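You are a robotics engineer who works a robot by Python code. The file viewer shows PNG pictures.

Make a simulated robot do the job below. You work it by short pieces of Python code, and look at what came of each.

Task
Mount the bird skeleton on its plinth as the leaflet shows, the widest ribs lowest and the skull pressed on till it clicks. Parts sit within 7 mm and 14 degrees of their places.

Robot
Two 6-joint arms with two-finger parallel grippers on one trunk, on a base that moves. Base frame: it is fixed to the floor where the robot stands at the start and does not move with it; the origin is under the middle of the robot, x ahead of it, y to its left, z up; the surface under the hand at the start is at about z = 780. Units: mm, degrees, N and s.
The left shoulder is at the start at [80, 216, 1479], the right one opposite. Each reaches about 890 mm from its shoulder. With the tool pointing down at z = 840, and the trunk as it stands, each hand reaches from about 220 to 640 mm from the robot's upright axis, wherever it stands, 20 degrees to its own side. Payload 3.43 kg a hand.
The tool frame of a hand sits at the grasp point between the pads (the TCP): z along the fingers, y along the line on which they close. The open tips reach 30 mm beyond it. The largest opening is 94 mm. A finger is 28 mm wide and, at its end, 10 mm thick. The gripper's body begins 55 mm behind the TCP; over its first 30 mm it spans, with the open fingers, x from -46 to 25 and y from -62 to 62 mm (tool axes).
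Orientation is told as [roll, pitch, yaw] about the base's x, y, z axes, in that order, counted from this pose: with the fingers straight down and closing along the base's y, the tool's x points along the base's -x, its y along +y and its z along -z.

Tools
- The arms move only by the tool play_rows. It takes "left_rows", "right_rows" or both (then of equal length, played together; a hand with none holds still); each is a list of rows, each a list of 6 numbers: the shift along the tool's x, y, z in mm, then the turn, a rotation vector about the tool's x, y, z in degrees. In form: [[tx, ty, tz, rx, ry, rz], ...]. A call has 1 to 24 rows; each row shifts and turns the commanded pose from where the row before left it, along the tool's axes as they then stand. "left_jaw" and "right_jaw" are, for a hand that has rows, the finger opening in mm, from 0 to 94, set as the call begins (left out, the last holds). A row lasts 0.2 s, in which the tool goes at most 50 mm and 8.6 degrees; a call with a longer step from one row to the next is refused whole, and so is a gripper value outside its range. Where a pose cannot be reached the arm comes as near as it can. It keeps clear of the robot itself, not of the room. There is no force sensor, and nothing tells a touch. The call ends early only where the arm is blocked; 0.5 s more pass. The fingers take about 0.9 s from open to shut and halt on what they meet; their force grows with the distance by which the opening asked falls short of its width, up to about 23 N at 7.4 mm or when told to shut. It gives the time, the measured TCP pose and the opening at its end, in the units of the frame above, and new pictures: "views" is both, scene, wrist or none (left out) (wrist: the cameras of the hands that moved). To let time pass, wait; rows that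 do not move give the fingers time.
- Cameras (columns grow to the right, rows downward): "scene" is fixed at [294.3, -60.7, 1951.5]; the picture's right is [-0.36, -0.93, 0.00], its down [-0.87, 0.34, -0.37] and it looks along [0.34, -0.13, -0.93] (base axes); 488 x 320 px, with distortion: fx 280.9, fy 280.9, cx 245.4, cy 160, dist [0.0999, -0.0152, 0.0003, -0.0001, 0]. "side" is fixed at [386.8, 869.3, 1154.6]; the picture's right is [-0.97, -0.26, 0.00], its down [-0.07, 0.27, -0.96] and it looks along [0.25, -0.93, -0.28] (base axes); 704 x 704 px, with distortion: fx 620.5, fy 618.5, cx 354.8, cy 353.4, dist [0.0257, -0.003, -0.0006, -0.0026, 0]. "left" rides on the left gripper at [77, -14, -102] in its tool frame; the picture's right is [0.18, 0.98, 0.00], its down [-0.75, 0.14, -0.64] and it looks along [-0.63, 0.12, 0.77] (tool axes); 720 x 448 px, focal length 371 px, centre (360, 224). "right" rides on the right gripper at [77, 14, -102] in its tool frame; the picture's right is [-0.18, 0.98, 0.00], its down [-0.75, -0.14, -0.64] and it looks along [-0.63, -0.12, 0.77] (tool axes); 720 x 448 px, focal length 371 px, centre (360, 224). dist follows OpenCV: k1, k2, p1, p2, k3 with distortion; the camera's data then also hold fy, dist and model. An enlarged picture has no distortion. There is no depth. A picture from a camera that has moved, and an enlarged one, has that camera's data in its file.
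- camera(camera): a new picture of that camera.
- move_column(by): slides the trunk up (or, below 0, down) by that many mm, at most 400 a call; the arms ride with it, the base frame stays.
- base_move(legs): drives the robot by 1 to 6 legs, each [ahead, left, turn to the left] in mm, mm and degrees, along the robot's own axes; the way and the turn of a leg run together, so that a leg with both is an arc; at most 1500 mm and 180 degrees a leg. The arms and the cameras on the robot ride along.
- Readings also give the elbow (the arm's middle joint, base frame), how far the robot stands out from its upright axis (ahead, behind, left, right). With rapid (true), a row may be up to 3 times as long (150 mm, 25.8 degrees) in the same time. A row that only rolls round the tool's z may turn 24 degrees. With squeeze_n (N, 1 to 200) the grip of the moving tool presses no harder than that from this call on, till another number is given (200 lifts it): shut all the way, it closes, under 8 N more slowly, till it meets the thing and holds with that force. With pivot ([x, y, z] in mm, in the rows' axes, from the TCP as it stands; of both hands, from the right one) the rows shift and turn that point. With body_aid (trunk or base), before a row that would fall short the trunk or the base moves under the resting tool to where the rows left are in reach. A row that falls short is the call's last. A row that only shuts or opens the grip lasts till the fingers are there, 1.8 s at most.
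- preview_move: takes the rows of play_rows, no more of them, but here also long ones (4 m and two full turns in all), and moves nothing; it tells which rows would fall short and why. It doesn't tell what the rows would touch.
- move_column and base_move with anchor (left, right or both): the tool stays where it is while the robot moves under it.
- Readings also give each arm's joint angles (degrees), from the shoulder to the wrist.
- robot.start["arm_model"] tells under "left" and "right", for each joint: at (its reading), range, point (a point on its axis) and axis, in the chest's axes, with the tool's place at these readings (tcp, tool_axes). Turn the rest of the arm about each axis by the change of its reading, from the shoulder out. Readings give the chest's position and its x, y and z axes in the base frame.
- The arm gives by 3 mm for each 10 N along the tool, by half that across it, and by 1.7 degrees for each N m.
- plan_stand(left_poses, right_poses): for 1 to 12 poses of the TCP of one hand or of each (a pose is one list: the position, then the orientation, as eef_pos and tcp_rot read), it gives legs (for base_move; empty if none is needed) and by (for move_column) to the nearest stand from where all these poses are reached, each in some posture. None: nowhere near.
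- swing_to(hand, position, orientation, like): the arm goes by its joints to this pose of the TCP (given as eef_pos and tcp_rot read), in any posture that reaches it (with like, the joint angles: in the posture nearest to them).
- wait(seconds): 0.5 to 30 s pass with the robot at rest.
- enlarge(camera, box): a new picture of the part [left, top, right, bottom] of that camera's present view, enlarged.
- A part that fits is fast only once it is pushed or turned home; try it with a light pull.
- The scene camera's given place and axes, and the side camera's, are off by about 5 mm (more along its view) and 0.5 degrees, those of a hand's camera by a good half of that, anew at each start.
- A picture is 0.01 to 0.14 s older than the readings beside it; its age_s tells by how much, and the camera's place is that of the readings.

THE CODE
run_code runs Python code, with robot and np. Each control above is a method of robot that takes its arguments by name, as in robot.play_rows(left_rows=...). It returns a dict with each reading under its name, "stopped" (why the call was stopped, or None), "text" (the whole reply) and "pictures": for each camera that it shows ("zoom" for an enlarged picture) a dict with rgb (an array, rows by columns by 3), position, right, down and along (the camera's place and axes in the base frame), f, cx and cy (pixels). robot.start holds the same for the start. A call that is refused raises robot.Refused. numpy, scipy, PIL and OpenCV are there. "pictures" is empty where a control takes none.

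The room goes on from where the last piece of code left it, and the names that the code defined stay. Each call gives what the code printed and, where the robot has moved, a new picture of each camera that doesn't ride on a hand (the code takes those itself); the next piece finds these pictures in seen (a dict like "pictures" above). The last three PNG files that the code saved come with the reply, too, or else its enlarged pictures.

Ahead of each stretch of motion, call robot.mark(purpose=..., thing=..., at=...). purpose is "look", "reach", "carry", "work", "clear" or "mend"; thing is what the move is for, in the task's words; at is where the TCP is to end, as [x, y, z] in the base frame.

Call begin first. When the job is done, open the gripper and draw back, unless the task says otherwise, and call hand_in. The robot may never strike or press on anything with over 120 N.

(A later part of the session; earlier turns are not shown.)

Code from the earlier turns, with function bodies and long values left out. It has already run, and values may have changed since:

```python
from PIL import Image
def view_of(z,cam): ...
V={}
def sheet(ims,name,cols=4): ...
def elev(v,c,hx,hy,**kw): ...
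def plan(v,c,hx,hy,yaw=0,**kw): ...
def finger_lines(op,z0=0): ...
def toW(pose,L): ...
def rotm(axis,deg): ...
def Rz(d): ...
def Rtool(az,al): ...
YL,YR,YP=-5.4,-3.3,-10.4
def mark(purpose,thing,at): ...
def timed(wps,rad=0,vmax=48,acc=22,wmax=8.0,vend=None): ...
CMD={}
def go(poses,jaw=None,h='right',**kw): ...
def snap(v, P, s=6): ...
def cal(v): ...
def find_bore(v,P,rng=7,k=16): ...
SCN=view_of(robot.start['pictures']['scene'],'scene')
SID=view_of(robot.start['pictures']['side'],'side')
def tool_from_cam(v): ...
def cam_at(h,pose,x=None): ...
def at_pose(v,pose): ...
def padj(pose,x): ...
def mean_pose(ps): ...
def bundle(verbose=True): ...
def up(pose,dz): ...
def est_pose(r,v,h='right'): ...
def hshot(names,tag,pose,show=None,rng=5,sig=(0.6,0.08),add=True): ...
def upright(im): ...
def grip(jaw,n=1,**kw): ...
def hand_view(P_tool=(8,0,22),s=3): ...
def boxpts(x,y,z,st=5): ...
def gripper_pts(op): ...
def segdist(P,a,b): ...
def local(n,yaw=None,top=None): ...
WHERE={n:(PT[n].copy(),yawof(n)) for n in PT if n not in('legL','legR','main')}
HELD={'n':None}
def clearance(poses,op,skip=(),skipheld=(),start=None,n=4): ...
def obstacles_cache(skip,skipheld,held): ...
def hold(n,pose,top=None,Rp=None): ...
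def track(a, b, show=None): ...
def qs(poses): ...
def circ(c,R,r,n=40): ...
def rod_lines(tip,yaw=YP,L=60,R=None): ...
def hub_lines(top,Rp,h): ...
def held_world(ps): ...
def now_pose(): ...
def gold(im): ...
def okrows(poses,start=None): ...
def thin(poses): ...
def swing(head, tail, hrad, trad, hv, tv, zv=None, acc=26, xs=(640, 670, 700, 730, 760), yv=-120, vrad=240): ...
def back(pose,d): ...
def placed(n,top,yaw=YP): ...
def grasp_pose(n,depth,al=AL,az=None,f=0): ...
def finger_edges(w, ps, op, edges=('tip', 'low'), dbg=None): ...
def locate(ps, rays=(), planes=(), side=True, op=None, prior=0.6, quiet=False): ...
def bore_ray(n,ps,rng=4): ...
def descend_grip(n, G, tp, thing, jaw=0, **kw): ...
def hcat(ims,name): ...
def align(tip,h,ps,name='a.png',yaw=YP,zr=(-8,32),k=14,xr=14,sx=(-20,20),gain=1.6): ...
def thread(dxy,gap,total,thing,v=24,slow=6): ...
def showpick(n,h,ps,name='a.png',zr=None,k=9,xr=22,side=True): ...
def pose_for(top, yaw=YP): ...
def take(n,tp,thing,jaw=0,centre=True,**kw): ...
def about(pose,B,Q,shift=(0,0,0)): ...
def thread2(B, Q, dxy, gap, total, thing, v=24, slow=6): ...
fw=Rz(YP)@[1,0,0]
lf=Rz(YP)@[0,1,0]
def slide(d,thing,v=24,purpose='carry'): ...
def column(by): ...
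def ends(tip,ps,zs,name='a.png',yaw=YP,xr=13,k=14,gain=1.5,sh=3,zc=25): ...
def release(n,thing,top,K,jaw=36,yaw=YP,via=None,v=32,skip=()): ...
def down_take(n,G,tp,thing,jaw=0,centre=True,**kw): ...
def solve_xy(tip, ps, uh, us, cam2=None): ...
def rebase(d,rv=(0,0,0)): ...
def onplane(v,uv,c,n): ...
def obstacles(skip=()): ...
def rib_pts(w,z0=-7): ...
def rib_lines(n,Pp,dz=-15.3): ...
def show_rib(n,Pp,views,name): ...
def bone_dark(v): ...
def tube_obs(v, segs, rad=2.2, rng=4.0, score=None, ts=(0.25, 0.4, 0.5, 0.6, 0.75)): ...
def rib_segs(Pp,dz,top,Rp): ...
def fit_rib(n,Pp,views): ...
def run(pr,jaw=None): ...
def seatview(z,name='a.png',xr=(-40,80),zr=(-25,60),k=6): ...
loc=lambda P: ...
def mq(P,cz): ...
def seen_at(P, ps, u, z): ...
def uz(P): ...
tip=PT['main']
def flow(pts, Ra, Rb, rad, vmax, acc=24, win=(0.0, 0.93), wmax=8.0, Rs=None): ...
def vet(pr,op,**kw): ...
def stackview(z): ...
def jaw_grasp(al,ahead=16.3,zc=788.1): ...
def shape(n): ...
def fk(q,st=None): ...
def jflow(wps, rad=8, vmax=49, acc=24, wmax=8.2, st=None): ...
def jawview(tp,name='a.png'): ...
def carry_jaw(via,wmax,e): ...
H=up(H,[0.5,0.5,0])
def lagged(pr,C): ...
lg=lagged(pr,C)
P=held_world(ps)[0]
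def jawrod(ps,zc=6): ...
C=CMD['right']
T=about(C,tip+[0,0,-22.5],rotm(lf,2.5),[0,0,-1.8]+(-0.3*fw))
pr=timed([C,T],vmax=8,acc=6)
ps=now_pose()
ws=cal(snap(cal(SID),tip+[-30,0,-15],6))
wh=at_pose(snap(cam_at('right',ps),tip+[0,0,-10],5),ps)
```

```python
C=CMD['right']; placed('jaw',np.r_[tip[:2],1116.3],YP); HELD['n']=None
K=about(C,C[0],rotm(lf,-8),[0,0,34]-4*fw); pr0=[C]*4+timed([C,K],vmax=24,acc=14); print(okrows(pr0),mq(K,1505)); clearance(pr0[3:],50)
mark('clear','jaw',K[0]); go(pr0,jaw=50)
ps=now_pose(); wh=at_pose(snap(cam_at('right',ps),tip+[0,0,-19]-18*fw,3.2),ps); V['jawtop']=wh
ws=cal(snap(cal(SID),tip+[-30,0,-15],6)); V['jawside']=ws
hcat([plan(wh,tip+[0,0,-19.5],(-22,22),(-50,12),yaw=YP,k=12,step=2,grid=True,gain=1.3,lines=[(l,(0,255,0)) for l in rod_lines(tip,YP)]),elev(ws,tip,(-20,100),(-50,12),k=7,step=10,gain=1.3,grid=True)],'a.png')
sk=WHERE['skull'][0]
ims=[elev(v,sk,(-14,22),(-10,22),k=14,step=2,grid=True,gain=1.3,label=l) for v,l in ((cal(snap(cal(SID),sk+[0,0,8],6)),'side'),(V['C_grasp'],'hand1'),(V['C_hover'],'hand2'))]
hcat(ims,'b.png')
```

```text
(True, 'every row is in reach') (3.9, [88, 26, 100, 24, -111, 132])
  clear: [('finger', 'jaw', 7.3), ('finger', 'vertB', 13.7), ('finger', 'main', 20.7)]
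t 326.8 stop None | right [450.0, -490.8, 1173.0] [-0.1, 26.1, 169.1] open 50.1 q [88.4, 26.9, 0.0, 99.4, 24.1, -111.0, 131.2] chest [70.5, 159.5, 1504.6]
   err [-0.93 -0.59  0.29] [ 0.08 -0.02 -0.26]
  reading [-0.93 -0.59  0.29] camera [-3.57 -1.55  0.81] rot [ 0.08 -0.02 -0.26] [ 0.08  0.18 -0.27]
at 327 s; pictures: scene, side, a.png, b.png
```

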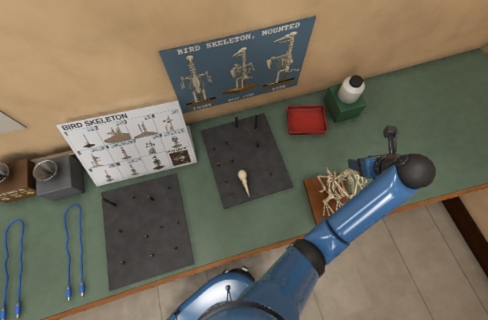

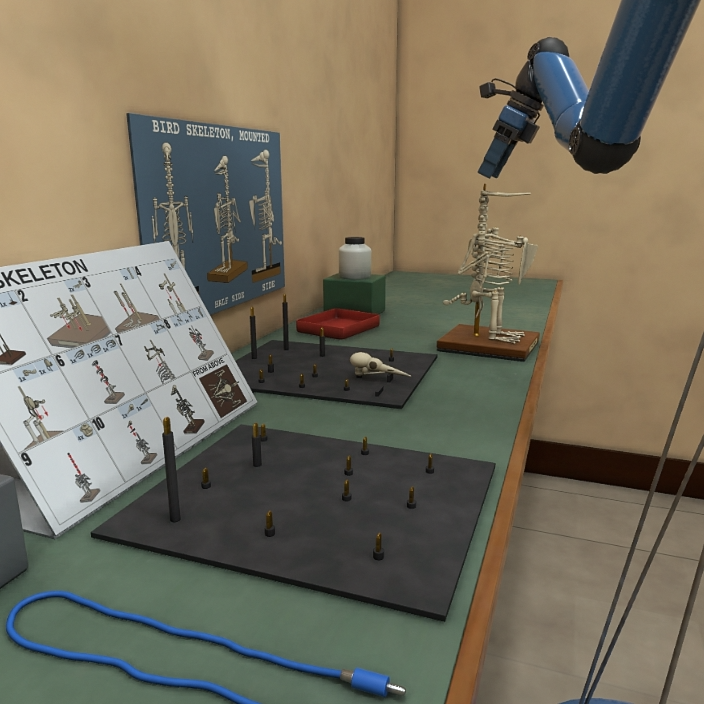

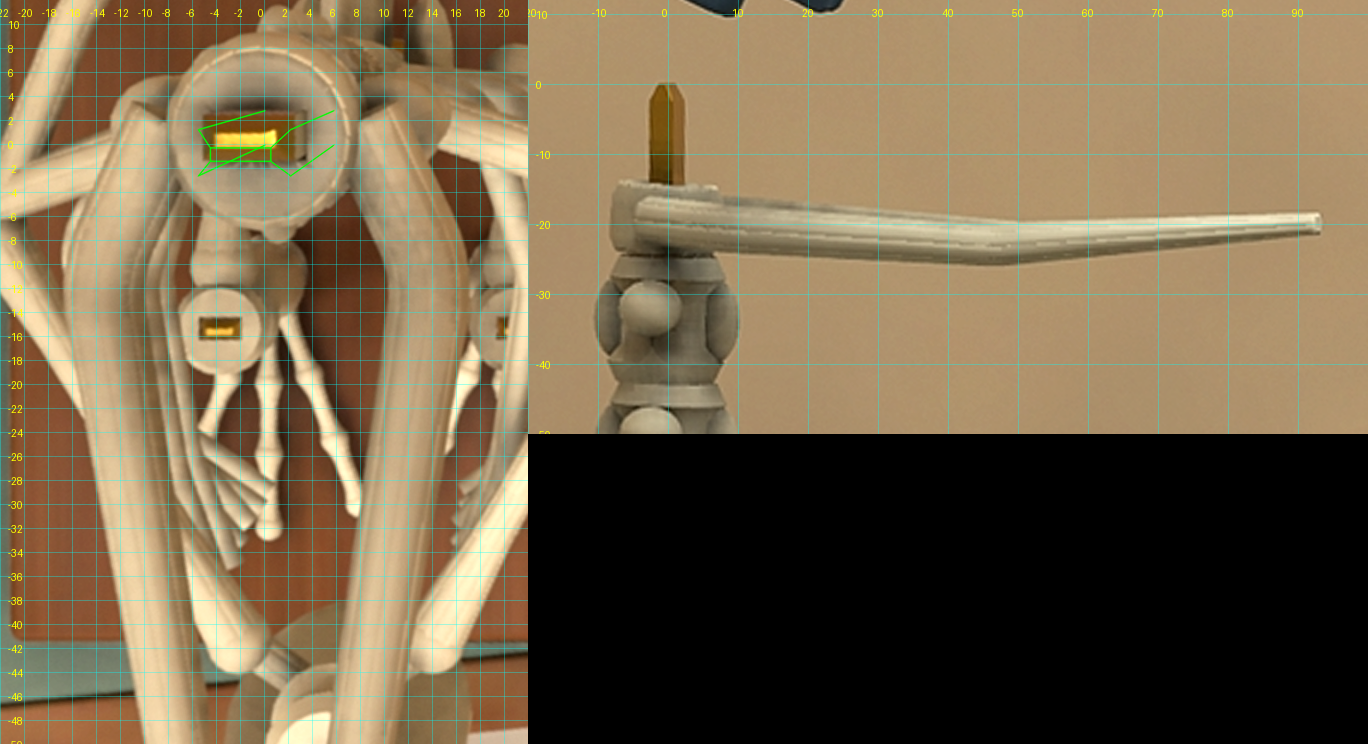

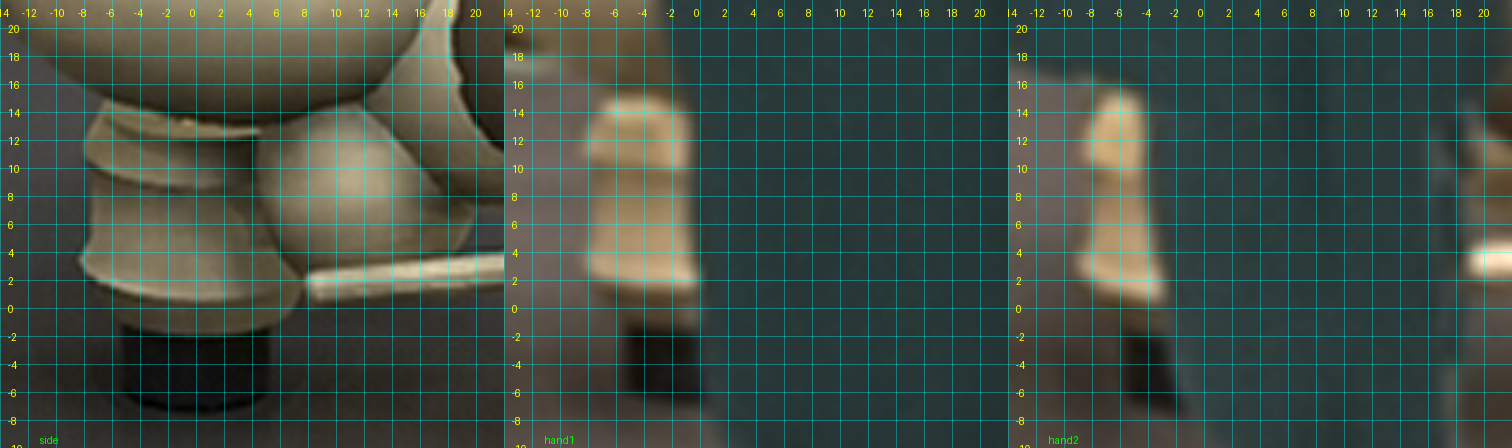

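```python
SK=np.array([655.9,-186.4,793.4]); SKy=-3.4; WHERE['skull']=(SK,SKy); sf=Rz(SKy)@np.array([1.,0,0]); DOME=SK-2.6*sf+[0,0,28.4]
def skull_grasp(ale,zt=17): R=Rtool(SKy+180,180-ale); return (DOME-zt*R[:,2],R)
for ale in (52,56,60,64):
    G=skull_grasp(ale); Q=Rz(YP-SKy); T=(tip+[0,0,5]+Q@(G[0]-SK),Q@G[1])
    print(ale,mq(G,1505),mq(T,1505)); clearance([G],50,start=up(G,40),n=10)
C=CMD['right']; G=skull_grasp(60); Hh=up(G,40)
pr=jflow([C,up(C,[60,60,-4]),up(Hh,[-6,-20,70]),Hh],rad=[7,(14,5)],vmax=[44,49,32],acc=24); vet(pr,50); print(np.array([p for p,R in pr]).round())
```

```text
52 (30.2, [43, 4, 65, 24, -35, 142]) (11.4, [92, 23, 102, 35, -104, 131])
  clear: [('finger', 'skull', 7.0), ('finger', 'mat', 15.6), ('finger', 'post skull', 20.9)]
56 (25.1, [42, 5, 65, 19, -40, 147]) (8.6, [90, 25, 101, 31, -106, 131])
  clear: [('finger', 'skull', 7.0), ('finger', 'mat', 15.9), ('finger', 'post skull', 21.2)]
60 (21.3, [41, 6, 65, 15, -44, 151]) (6.0, [89, 26, 101, 28, -109, 132])
  clear: [('finger', 'skull', 7.0), ('finger', 'mat', 16.2), ('finger', 'post skull', 21.5)]
64 (18.2, [41, 8, 64, 12, -49, 154]) (3.4, [87, 27, 100, 24, -112, 132])
  clear: [('finger', 'skull', 7.0), ('finger', 'mat', 16.7), ('finger', 'post skull', 21.7)]
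Traceback (most recent call last):
  File "code172", line 7, in <module>
    pr=jflow([C,up(C,[60,60,-4]),up(Hh,[-6,-20,70]),Hh],rad=[7,(14,5)],vmax=[44,49,32],acc=24); vet(pr,50); print(np.array([p for p,R in pr]).round())
  File "code160", line 9, in jflow
    Q,us=dense([(q*10,None) for q in qs],np.array(rad)*10 if not np.isscalar(rad) else rad*10); Q=Q/10
                                         ~~~~~~~~^^^^^
ValueError: setting an array element with a sequence. The requested array has an inhomogeneous shape after 1 dimensions. The detected shape was (2,) + inhomogeneous part.
at 327 s; pictures: none, as the robot has not moved
```

```python
pr=jflow([C,up(C,[64,50,-4]),up(Hh,[-8,-24,70]),Hh],rad=[(6,8),(14,5)],vmax=[44,49,32],acc=24); ok=vet(pr,50); print(np.array([p for p,R in pr]).round())
if ok:
    mark('reach','skull',Hh[0]); go(pr); ps=now_pose()
    v=robot.camera(camera='right')['pictures']['right']; V['skh']=at_pose(view_of(v,'right'),ps); Image.fromarray(v['rgb']).resize((1440,896),Image.LANCZOS).save('b.png')
    wh=at_pose(snap(cam_at('right',ps),DOME-12*sf,3.5),ps); V['skh2']=wh
    plan(wh,DOME,(-26,26),(-50,26),yaw=SKy,k=10,step=2,grid=True,gain=1.1).save('a.png')
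```

```text
rows 14 margin 4.1 dq [5. 3. 6. 1. 6. 4.] ok True 
  clear: [('finger', 'main', 9.3), ('finger', 'skull', 16.6), ('finger', 'jaw', 20.5)]
[[ 460. -484. 1172.]
 [ 486. -465. 1170.]
 [ 517. -440. 1161.]
 [ 547. -417. 1137.]
 [ 573. -391. 1108.]
 [ 594. -363. 1079.]
 [ 612. -332. 1049.]
 [ 626. -299. 1019.]
 [ 634. -264.  990.]
 [ 638. -231.  961.]
 [ 639. -210.  939.]
 [ 643. -199.  913.]
 [ 645. -190.  887.]
 [ 645. -186.  877.]]
t 330.1 stop None | right [643.9, -185.1, 877.5] [-0.1, 30.0, 176.5] open 50.1 q [42.3, 3.9, 0.0, 76.1, 13.7, -52.7, 152.5] chest [70.8, 161.2, 1505.4]
   err [-0.92  0.64  0.98] [ 0.09 -0.01 -0.05]
  reading [-0.92  0.64  0.98] camera [-0.81 -1.05 -0.13] rot [ 0.09 -0.01 -0.05] [ 0.2  -0.04 -0.21]
at 330 s; pictures: scene, side, b.png, a.png
```

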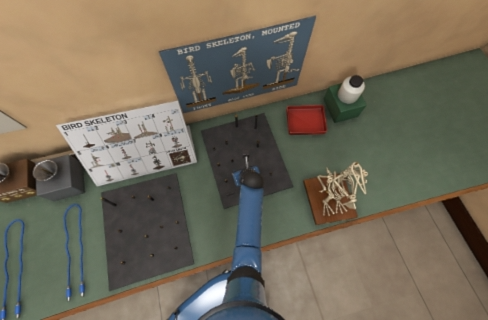

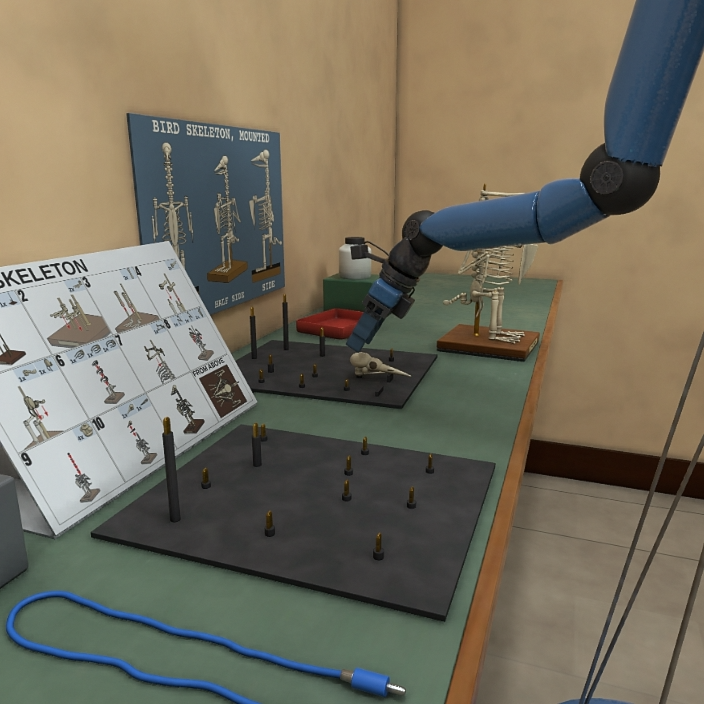

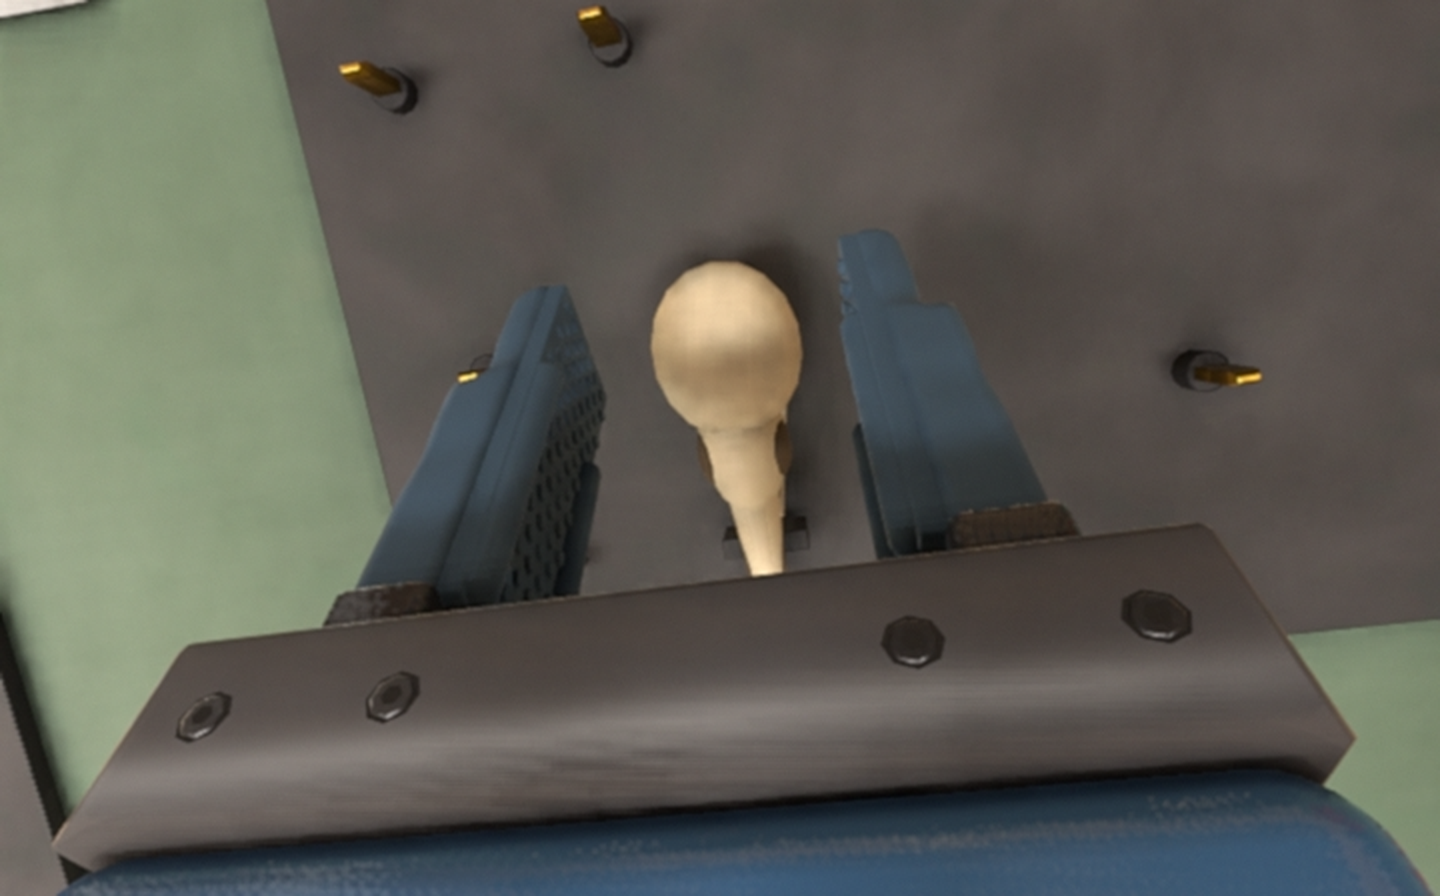

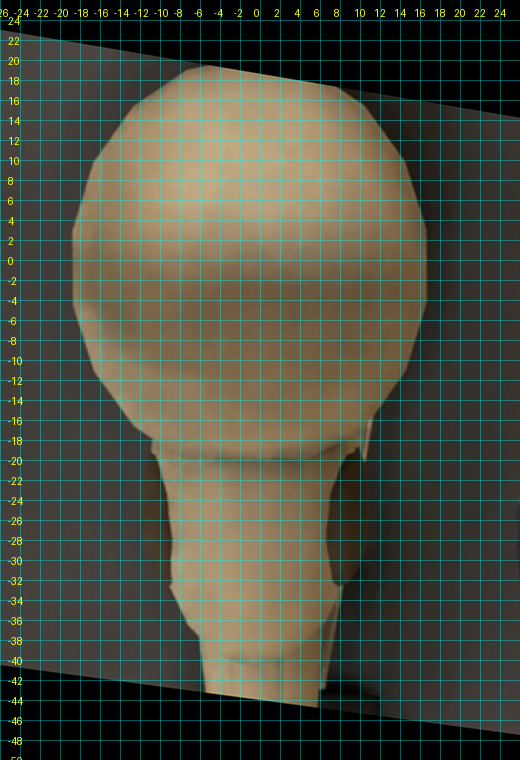

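```python
sl=Rz(SKy)@np.array([0,1.,0]); tp=locate(ps,[(DOME,DOME+1.0*sl-0.6*sf)],side=False,prior=3)
off=tp[0]-CMD['right'][0]; off[2]=(ps[0]-CMD['right'][0])[2]; C=CMD['right']; T=(G[0]-off,G[1]); hgt=C[0][2]-T[0][2]
pr=timed([C,up(T,hgt*.6),T],rad=8,vmax=18,acc=9); mark('reach','skull',G[0]); go(pr)
ps=now_pose(); Gp=(G[0],ps[1])
def skview(Gp,key):
    wh=at_pose(snap(cam_at('right',Gp),DOME-8*sf,2.6),Gp); V[key]=wh
    v=at_pose(view_of(robot.camera(camera='right')['pictures']['right'],'right'),Gp); V[key+'f']=v
    return plan(wh,DOME,(-30,30),(-44,26),yaw=SKy,k=10,step=2,grid=True,gain=1.1)
a=skview(Gp,'sk_open')
ws=cal(snap(cal(SID),DOME+[-10,0,0],6)); b=elev(ws,DOME,(-35,45),(-38,32),k=10,step=5,grid=True,gain=1.3,lines=[(toW(Gp,L),(0,200,255)) for L in finger_lines(50)[:4]])
hcat([a,b],'a.png')
```

```text
located: from estimate [ 0.53 -1.02 -0.12] from command [-0.04 -1.15  0.16] misfit 0.3
t 331.6 stop None | right [644.7, -184.3, 838.1] [-0.2, 30.0, 176.5] open 50.1 q [42.0, 6.3, 0.0, 65.5, 15.4, -44.7, 150.1] chest [70.8, 161.2, 1505.4]
   err [-0.16  0.29  1.86] [ 0.17 -0.01  0.  ]
  reading [-0.16  0.29  1.86] camera [-2.15 -0.19  1.59] rot [ 0.17 -0.01  0.  ] [ 0.22  0.04 -0.1 ]
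at 332 s; pictures: scene, side, a.png
```

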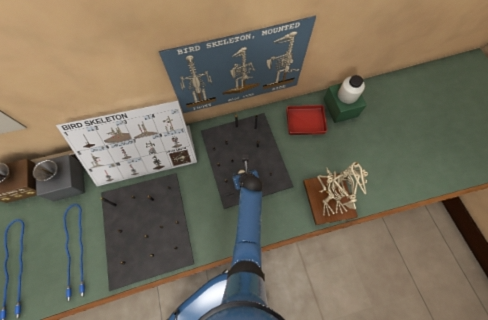

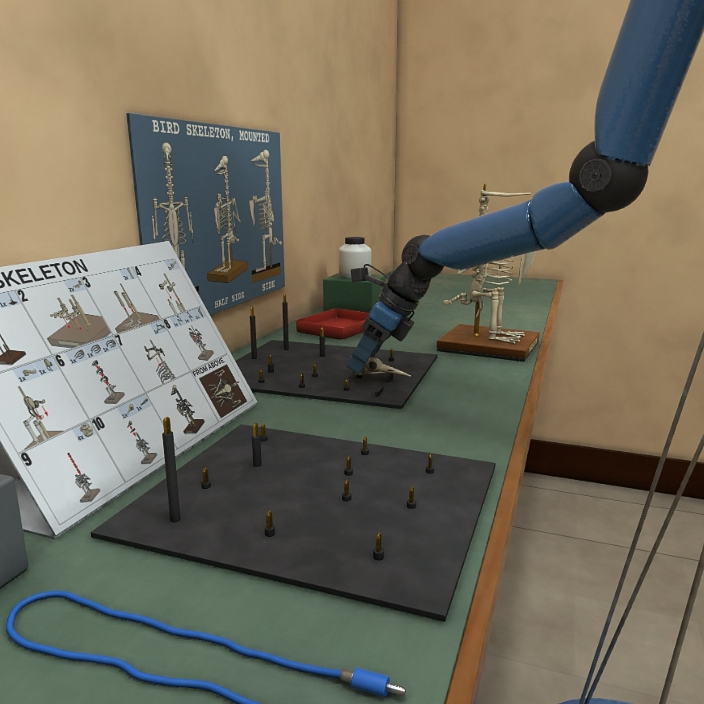

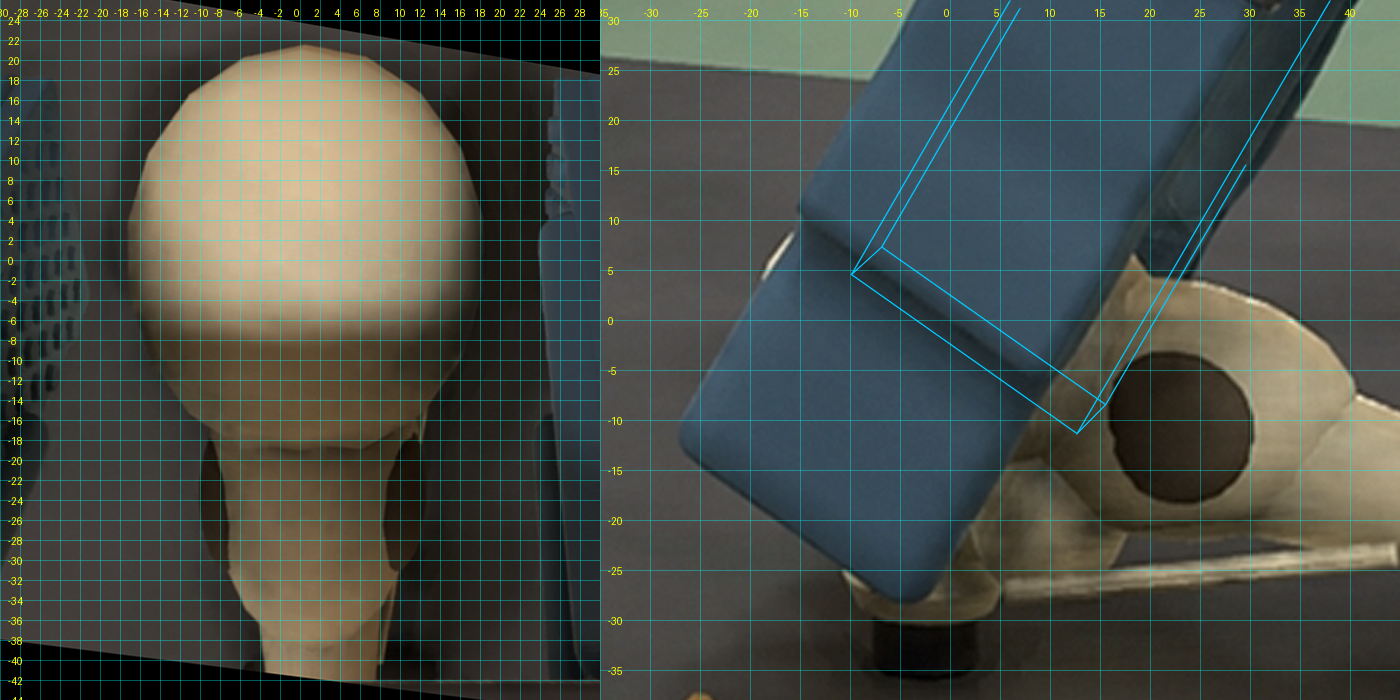

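```python
Gp=(G[0]+0.5*sl-1.0*sf+[0,0,0.8],ps[1])
mark('reach','skull',G[0]); r=grip(0); print(r['right_opening'])
ps=now_pose()
V['sk_open']=at_pose(V['sk_open'],Gp); V['sk_openf']=at_pose(V['sk_openf'],Gp)
a=plan(V['sk_open'],DOME,(-30,30),(-44,26),yaw=SKy,k=10,step=2,grid=True,gain=1.1); b=skview(Gp,'sk_shut'); hcat([a,b],'a.png')
import cv2
A_=cv2.cvtColor(V['sk_openf']['rgb'],cv2.COLOR_RGB2GRAY).astype(np.float32); B_=cv2.cvtColor(V['sk_shutf']['rgb'],cv2.COLOR_RGB2GRAY).astype(np.float32)
Image.fromarray(V['sk_shutf']['rgb']).resize((1440,896),Image.LANCZOS).save('b.png')
ws=cal(snap(cal(SID),DOME+[-35,0,-10],6)); V['sk_side_shut']=ws
sheet([elev(v,SK,(-20,105),(-12,40),k=9,step=10,grid=True,gain=1.2) for v in (V['sideSk'],ws)],'c.png',cols=1)
```

```text
t 332.3 stop None | right [645.2, -184.2, 838.5] [-0.1, 30.0, 176.5] open 34.4 q [42.0, 6.3, 0.0, 65.5, 15.4, -44.6, 150.2] chest [70.6, 161.2, 1505.5]
   err [0.34 0.39 2.26] [ 0.09 -0.01 -0.05]
34.4
  reading [0.34 0.39 2.26] camera [-1.68 -0.16  1.87] rot [ 0.09 -0.01 -0.05] [ 0.19  0.   -0.11]
at 332 s; pictures: scene, side, a.png, b.png, c.png
```

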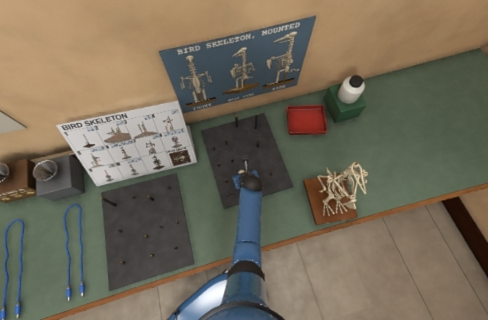

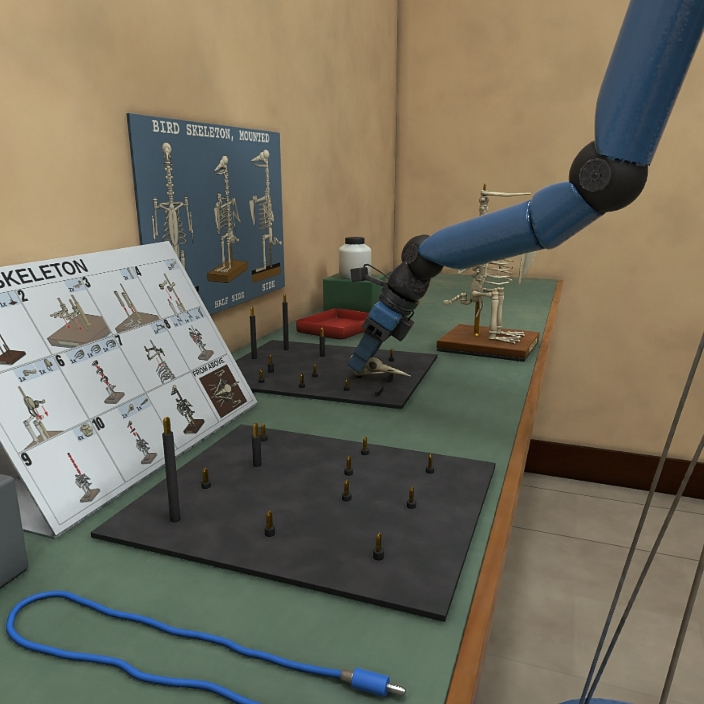

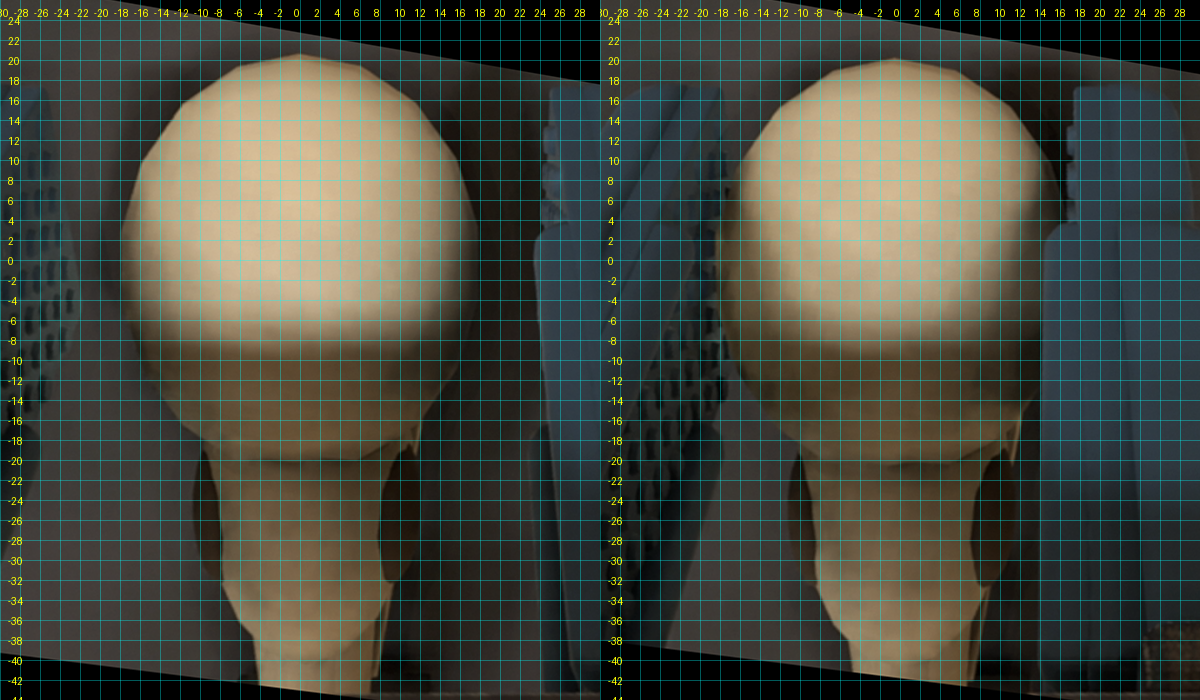

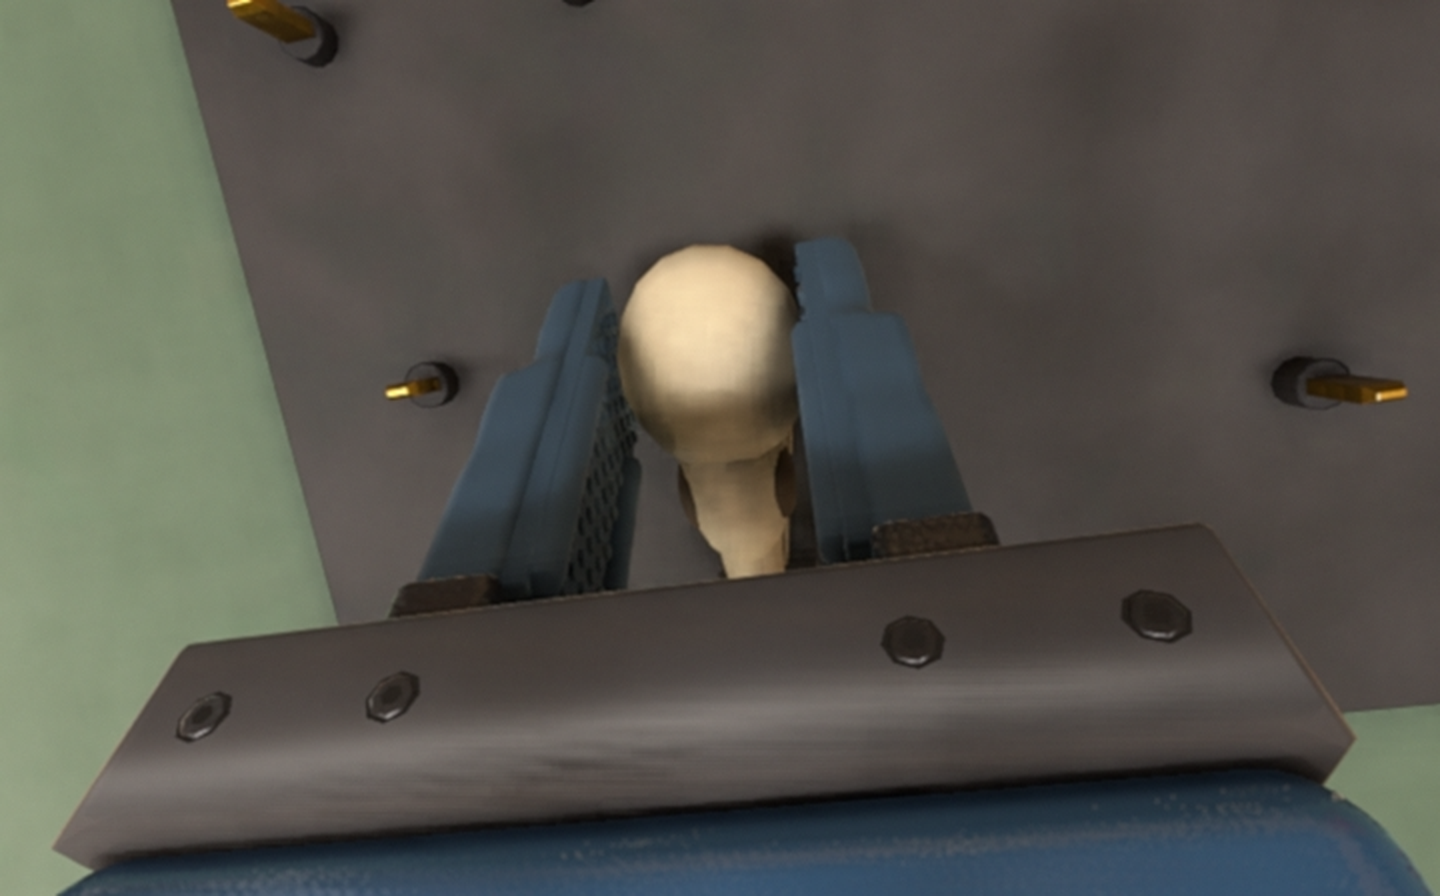

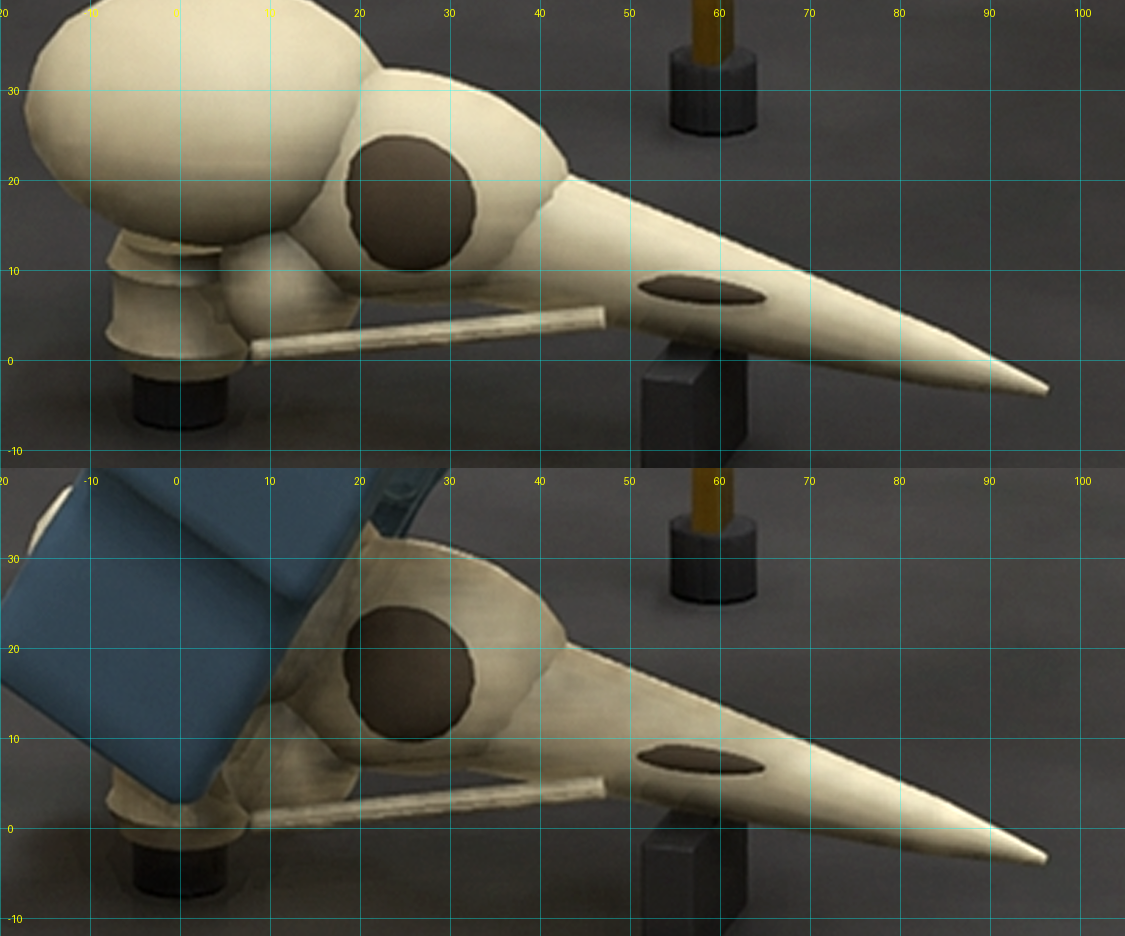

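```python
hold('skull',(Gp[0],CMD['right'][1]),top=SK); HELD['yaw']=SKy; HELD['R0']=CMD['right'][1]
C=CMD['right']; H=about(pose_for(tip+[0,0,5]),tip+[0,0,5],rotm(lf,1.2)@rotm(fw,0.8)); H=up(H,[1.0,0.6,-0.5]); print(mq(H,1505))
pr=flow([C[0],C[0]+[0,0,22],C[0]+[0,-6,110],H[0]+[110,70,14],H[0]],C[1],H[1],[6,(60,120),(110,85)],[16,44,49,30],acc=22,win=(0.12,0.9))
ok=vet(pr[2:],34.4,start=pr[1]); print(np.array([p for p,R in pr]).round()); clearance(lagged(pr,C)[3:-1],34.4,start=pr[2])
```

```text
held skull [-11.48   0.5   44.09]
(4.7, [89, 27, 100, 27, -110, 132])
rows 15 margin 4.8 dq [4. 4. 8. 2. 8. 3.] ok True 
  clear: [('held', 'main', 3.5), ('held', 'jaw', 15.7), ('finger', 'main', 17.6), ('held', 'post skull', 22.3)]
[[ 645. -185.  846.]
 [ 645. -185.  861.]
 [ 645. -187.  888.]
 [ 642. -197.  927.]
 [ 636. -216.  964.]
 [ 627. -243. 1000.]
 [ 616. -273. 1035.]
 [ 606. -304. 1068.]
 [ 595. -335. 1101.]
 [ 583. -367. 1134.]
 [ 567. -397. 1159.]
 [ 551. -418. 1173.]
 [ 532. -438. 1182.]
 [ 510. -456. 1185.]
 [ 486. -472. 1183.]
 [ 464. -486. 1180.]
 [ 456. -491. 1179.]]
  clear: [('held', 'main', 9.2), ('finger', 'main', 17.6), ('held', 'jaw', 20.5)]
at 332 s; pictures: scene, side
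```

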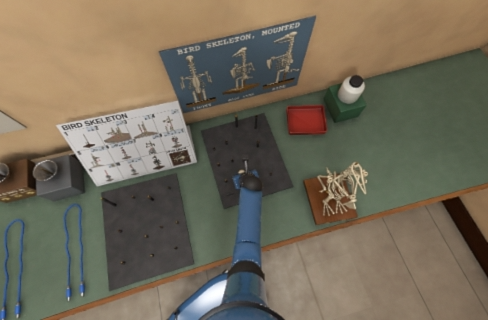

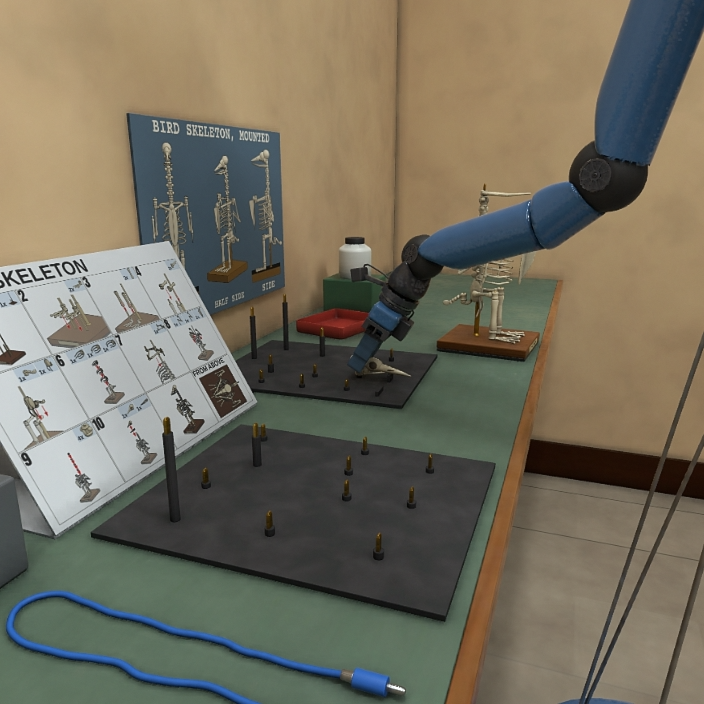

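```python
mark('carry','skull to the rod',H[0]); go(pr); ps=now_pose(); P=held_world(ps)[0]; print(P-tip,(P-tip)@lf,(P-tip)@fw)
rl=[(l,(0,255,0)) for l in rod_lines(tip,YP)]
ws=cal(snap(cal(SID),tip+[-35,0,8],6)); V['sk_hover_side']=ws
hcat([elev(ws,tip,(-14,22),(-20,22),k=16,step=2,gain=1.3,grid=True,lines=rl),elev(ws,tip,(-25,105),(-30,50),k=7,step=10,gain=1.2,grid=True)],'a.png')
wh=at_pose(snap(cam_at('right',ps),tip+[0,0,25]-8*fw,2.4),ps); V['sk_hover']=wh
hcat([plan(wh,tip+[0,0,33.4],(-26,26),(-48,30),yaw=YP,k=9,step=2,grid=True,gain=1.2,label='dome level'),plan(wh,tip+[0,0,-21.5],(-26,26),(-68,10),yaw=YP,k=9,step=2,grid=True,gain=1.4,label='jaw level')],'b.png')
sc=cal(snap(cal(SCN),SK,6)); V['scPin']=sc
hcat([plan(V['scSk'],SK+[0,0,28.4],(-24,24),(-24,24),yaw=SKy,k=10,step=2,grid=True,gain=1.2,label='dome before'),plan(sc,SK,(-24,24),(-24,24),yaw=SKy,k=10,step=2,grid=True,gain=2.2,label='pin')],'c.png')
```

```text
t 336.1 stop None | right [454.8, -491.6, 1179.4] [-0.7, 28.7, 169.1] open 34.4 q [88.9, 27.2, 0.0, 99.3, 27.1, -110.0, 131.8] chest [70.7, 160.7, 1505.4]
   err [-0.79 -0.37  0.65] [-0.16  0.13 -0.15]
  reading [-0.79 -0.37  0.65] camera [-1.81 -1.73  0.71] rot [-0.16  0.13 -0.15] [-0.19  0.02 -0.03]
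[ 0.09 -0.2   4.95] -0.1811321026805636 0.1274929595776374
at 336 s; pictures: scene, side, a.png, b.png, c.png
```

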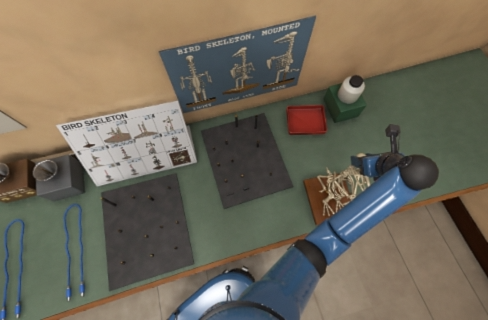

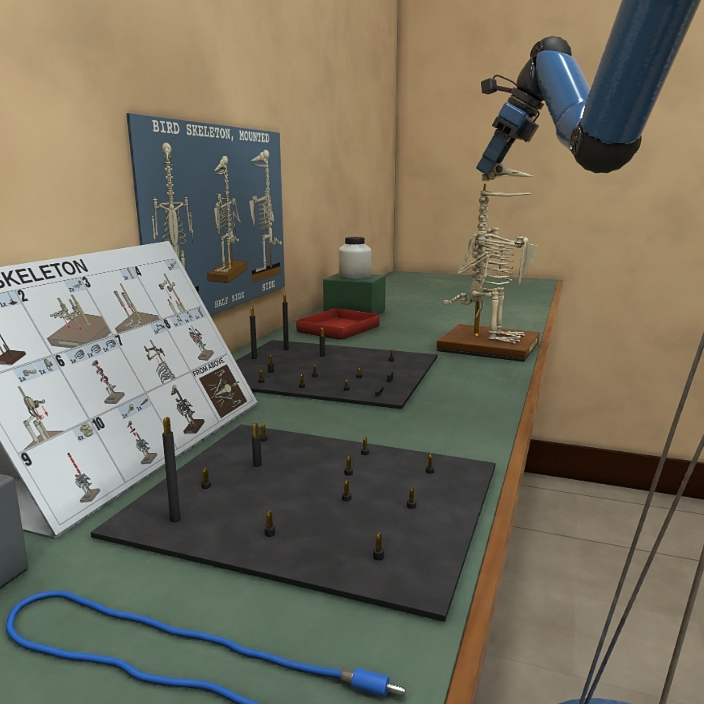

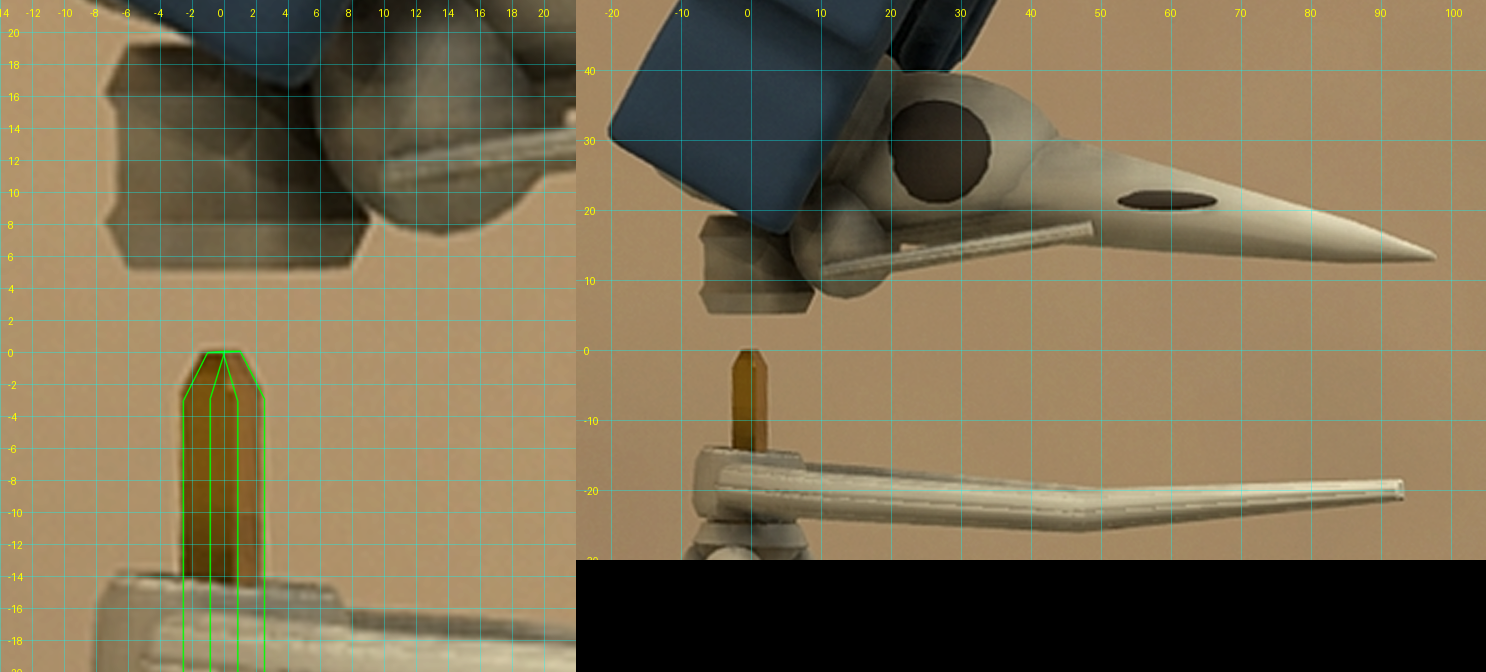

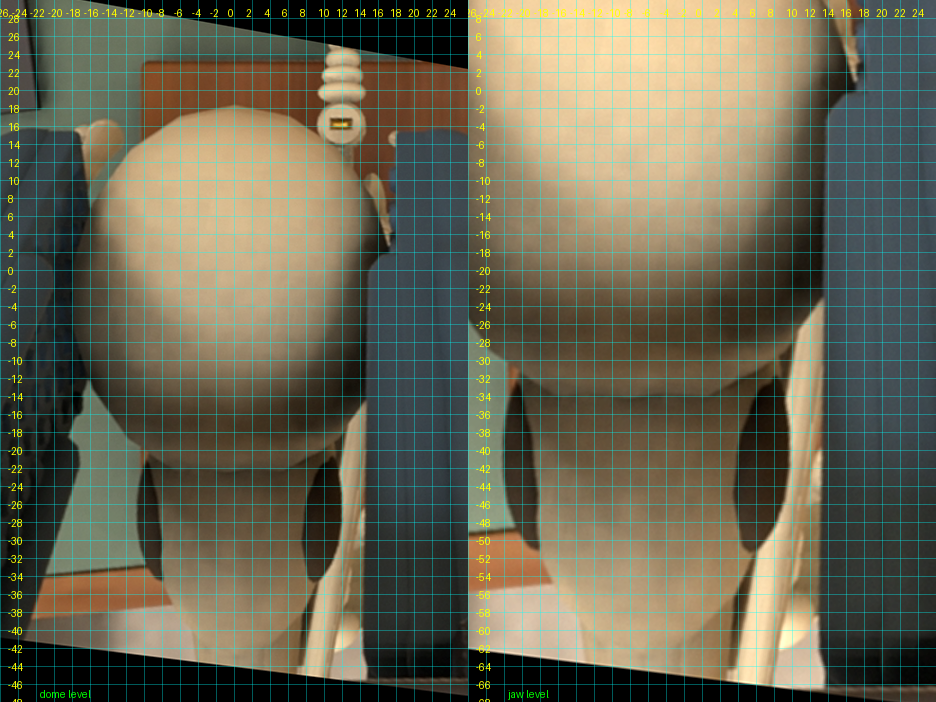

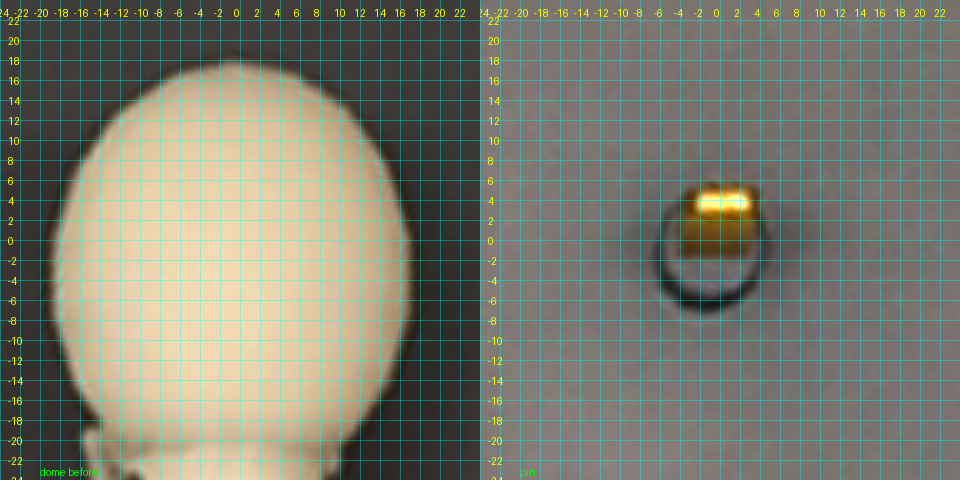

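```python
w=at_pose(snap(cam_at('right',ps),tip+[0,0,-21.5]-46*fw-10*lf,6),up(ps,-1.1*fw))
v0=V['jawtop']; c0=tip+[0,0,-21.5]
a=plan(w,c0,(2,18),(-64,-26),yaw=YP,k=22,step=2,grid=True,gain=1.3,label='now')
b=plan(v0,c0+1.2*fw-0.3*lf,(2,18),(-64,-26),yaw=YP,k=22,step=2,grid=True,gain=1.3,label='before')
hcat([a,b],'a.png')
```

```text
at 336 s; pictures: a.png
```

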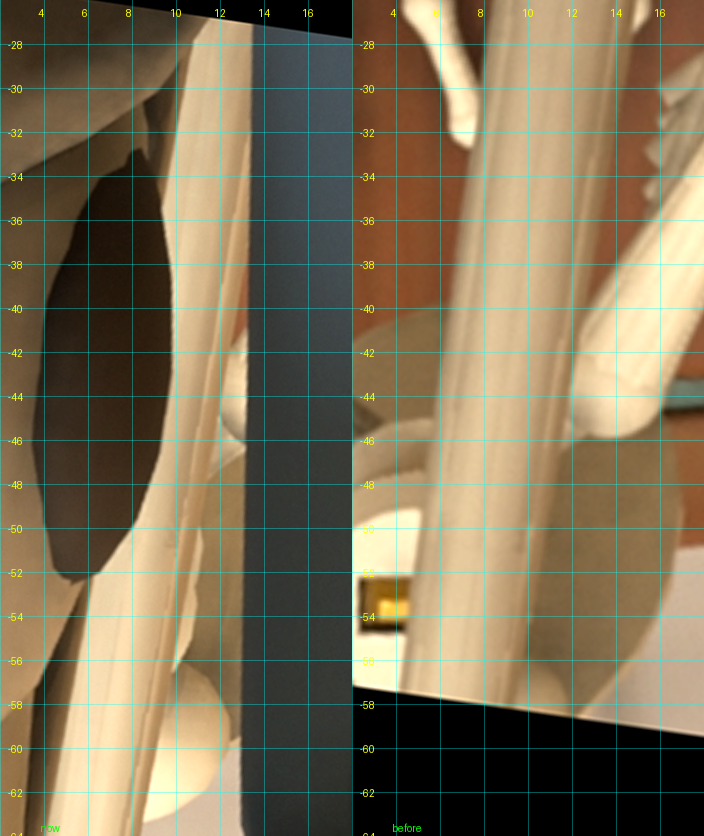

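```python
thread2(tip+[0,0,5.3],np.eye(3),(0.98*fw+0.43*lf)[:2],5.3,13.3,'skull onto the rod',v=8,slow=5)
def headview(name='a.png',key=None):
    ps=now_pose(); ws=cal(snap(cal(SID),tip+[-35,0,-4],6))
    if key: V[key]=ws
    hcat([elev(ws,tip,(-14,22),(-30,12),k=16,step=2,gain=1.3,grid=True),elev(ws,tip,(-25,105),(-48,42),k=7,step=10,gain=1.2,grid=True)],name); return ps
ps=headview(key='h1')
```

```text
t 337.1 stop None | right [455.8, -491.8, 1165.7] [-0.6, 28.7, 169.1] open 34.4 q [88.8, 26.1, 0.0, 98.3, 26.7, -108.1, 130.9] chest [71.0, 160.8, 1505.4]
   err [-0.83 -0.81  0.25] [-0.25  0.15 -0.19]
  reading [-0.83 -0.81  0.25] camera [ 0.29 -2.09 -0.22] rot [-0.25  0.15 -0.19] [-0.29 -0.   -0.04]
at 338 s; pictures: scene, side, a.png
```

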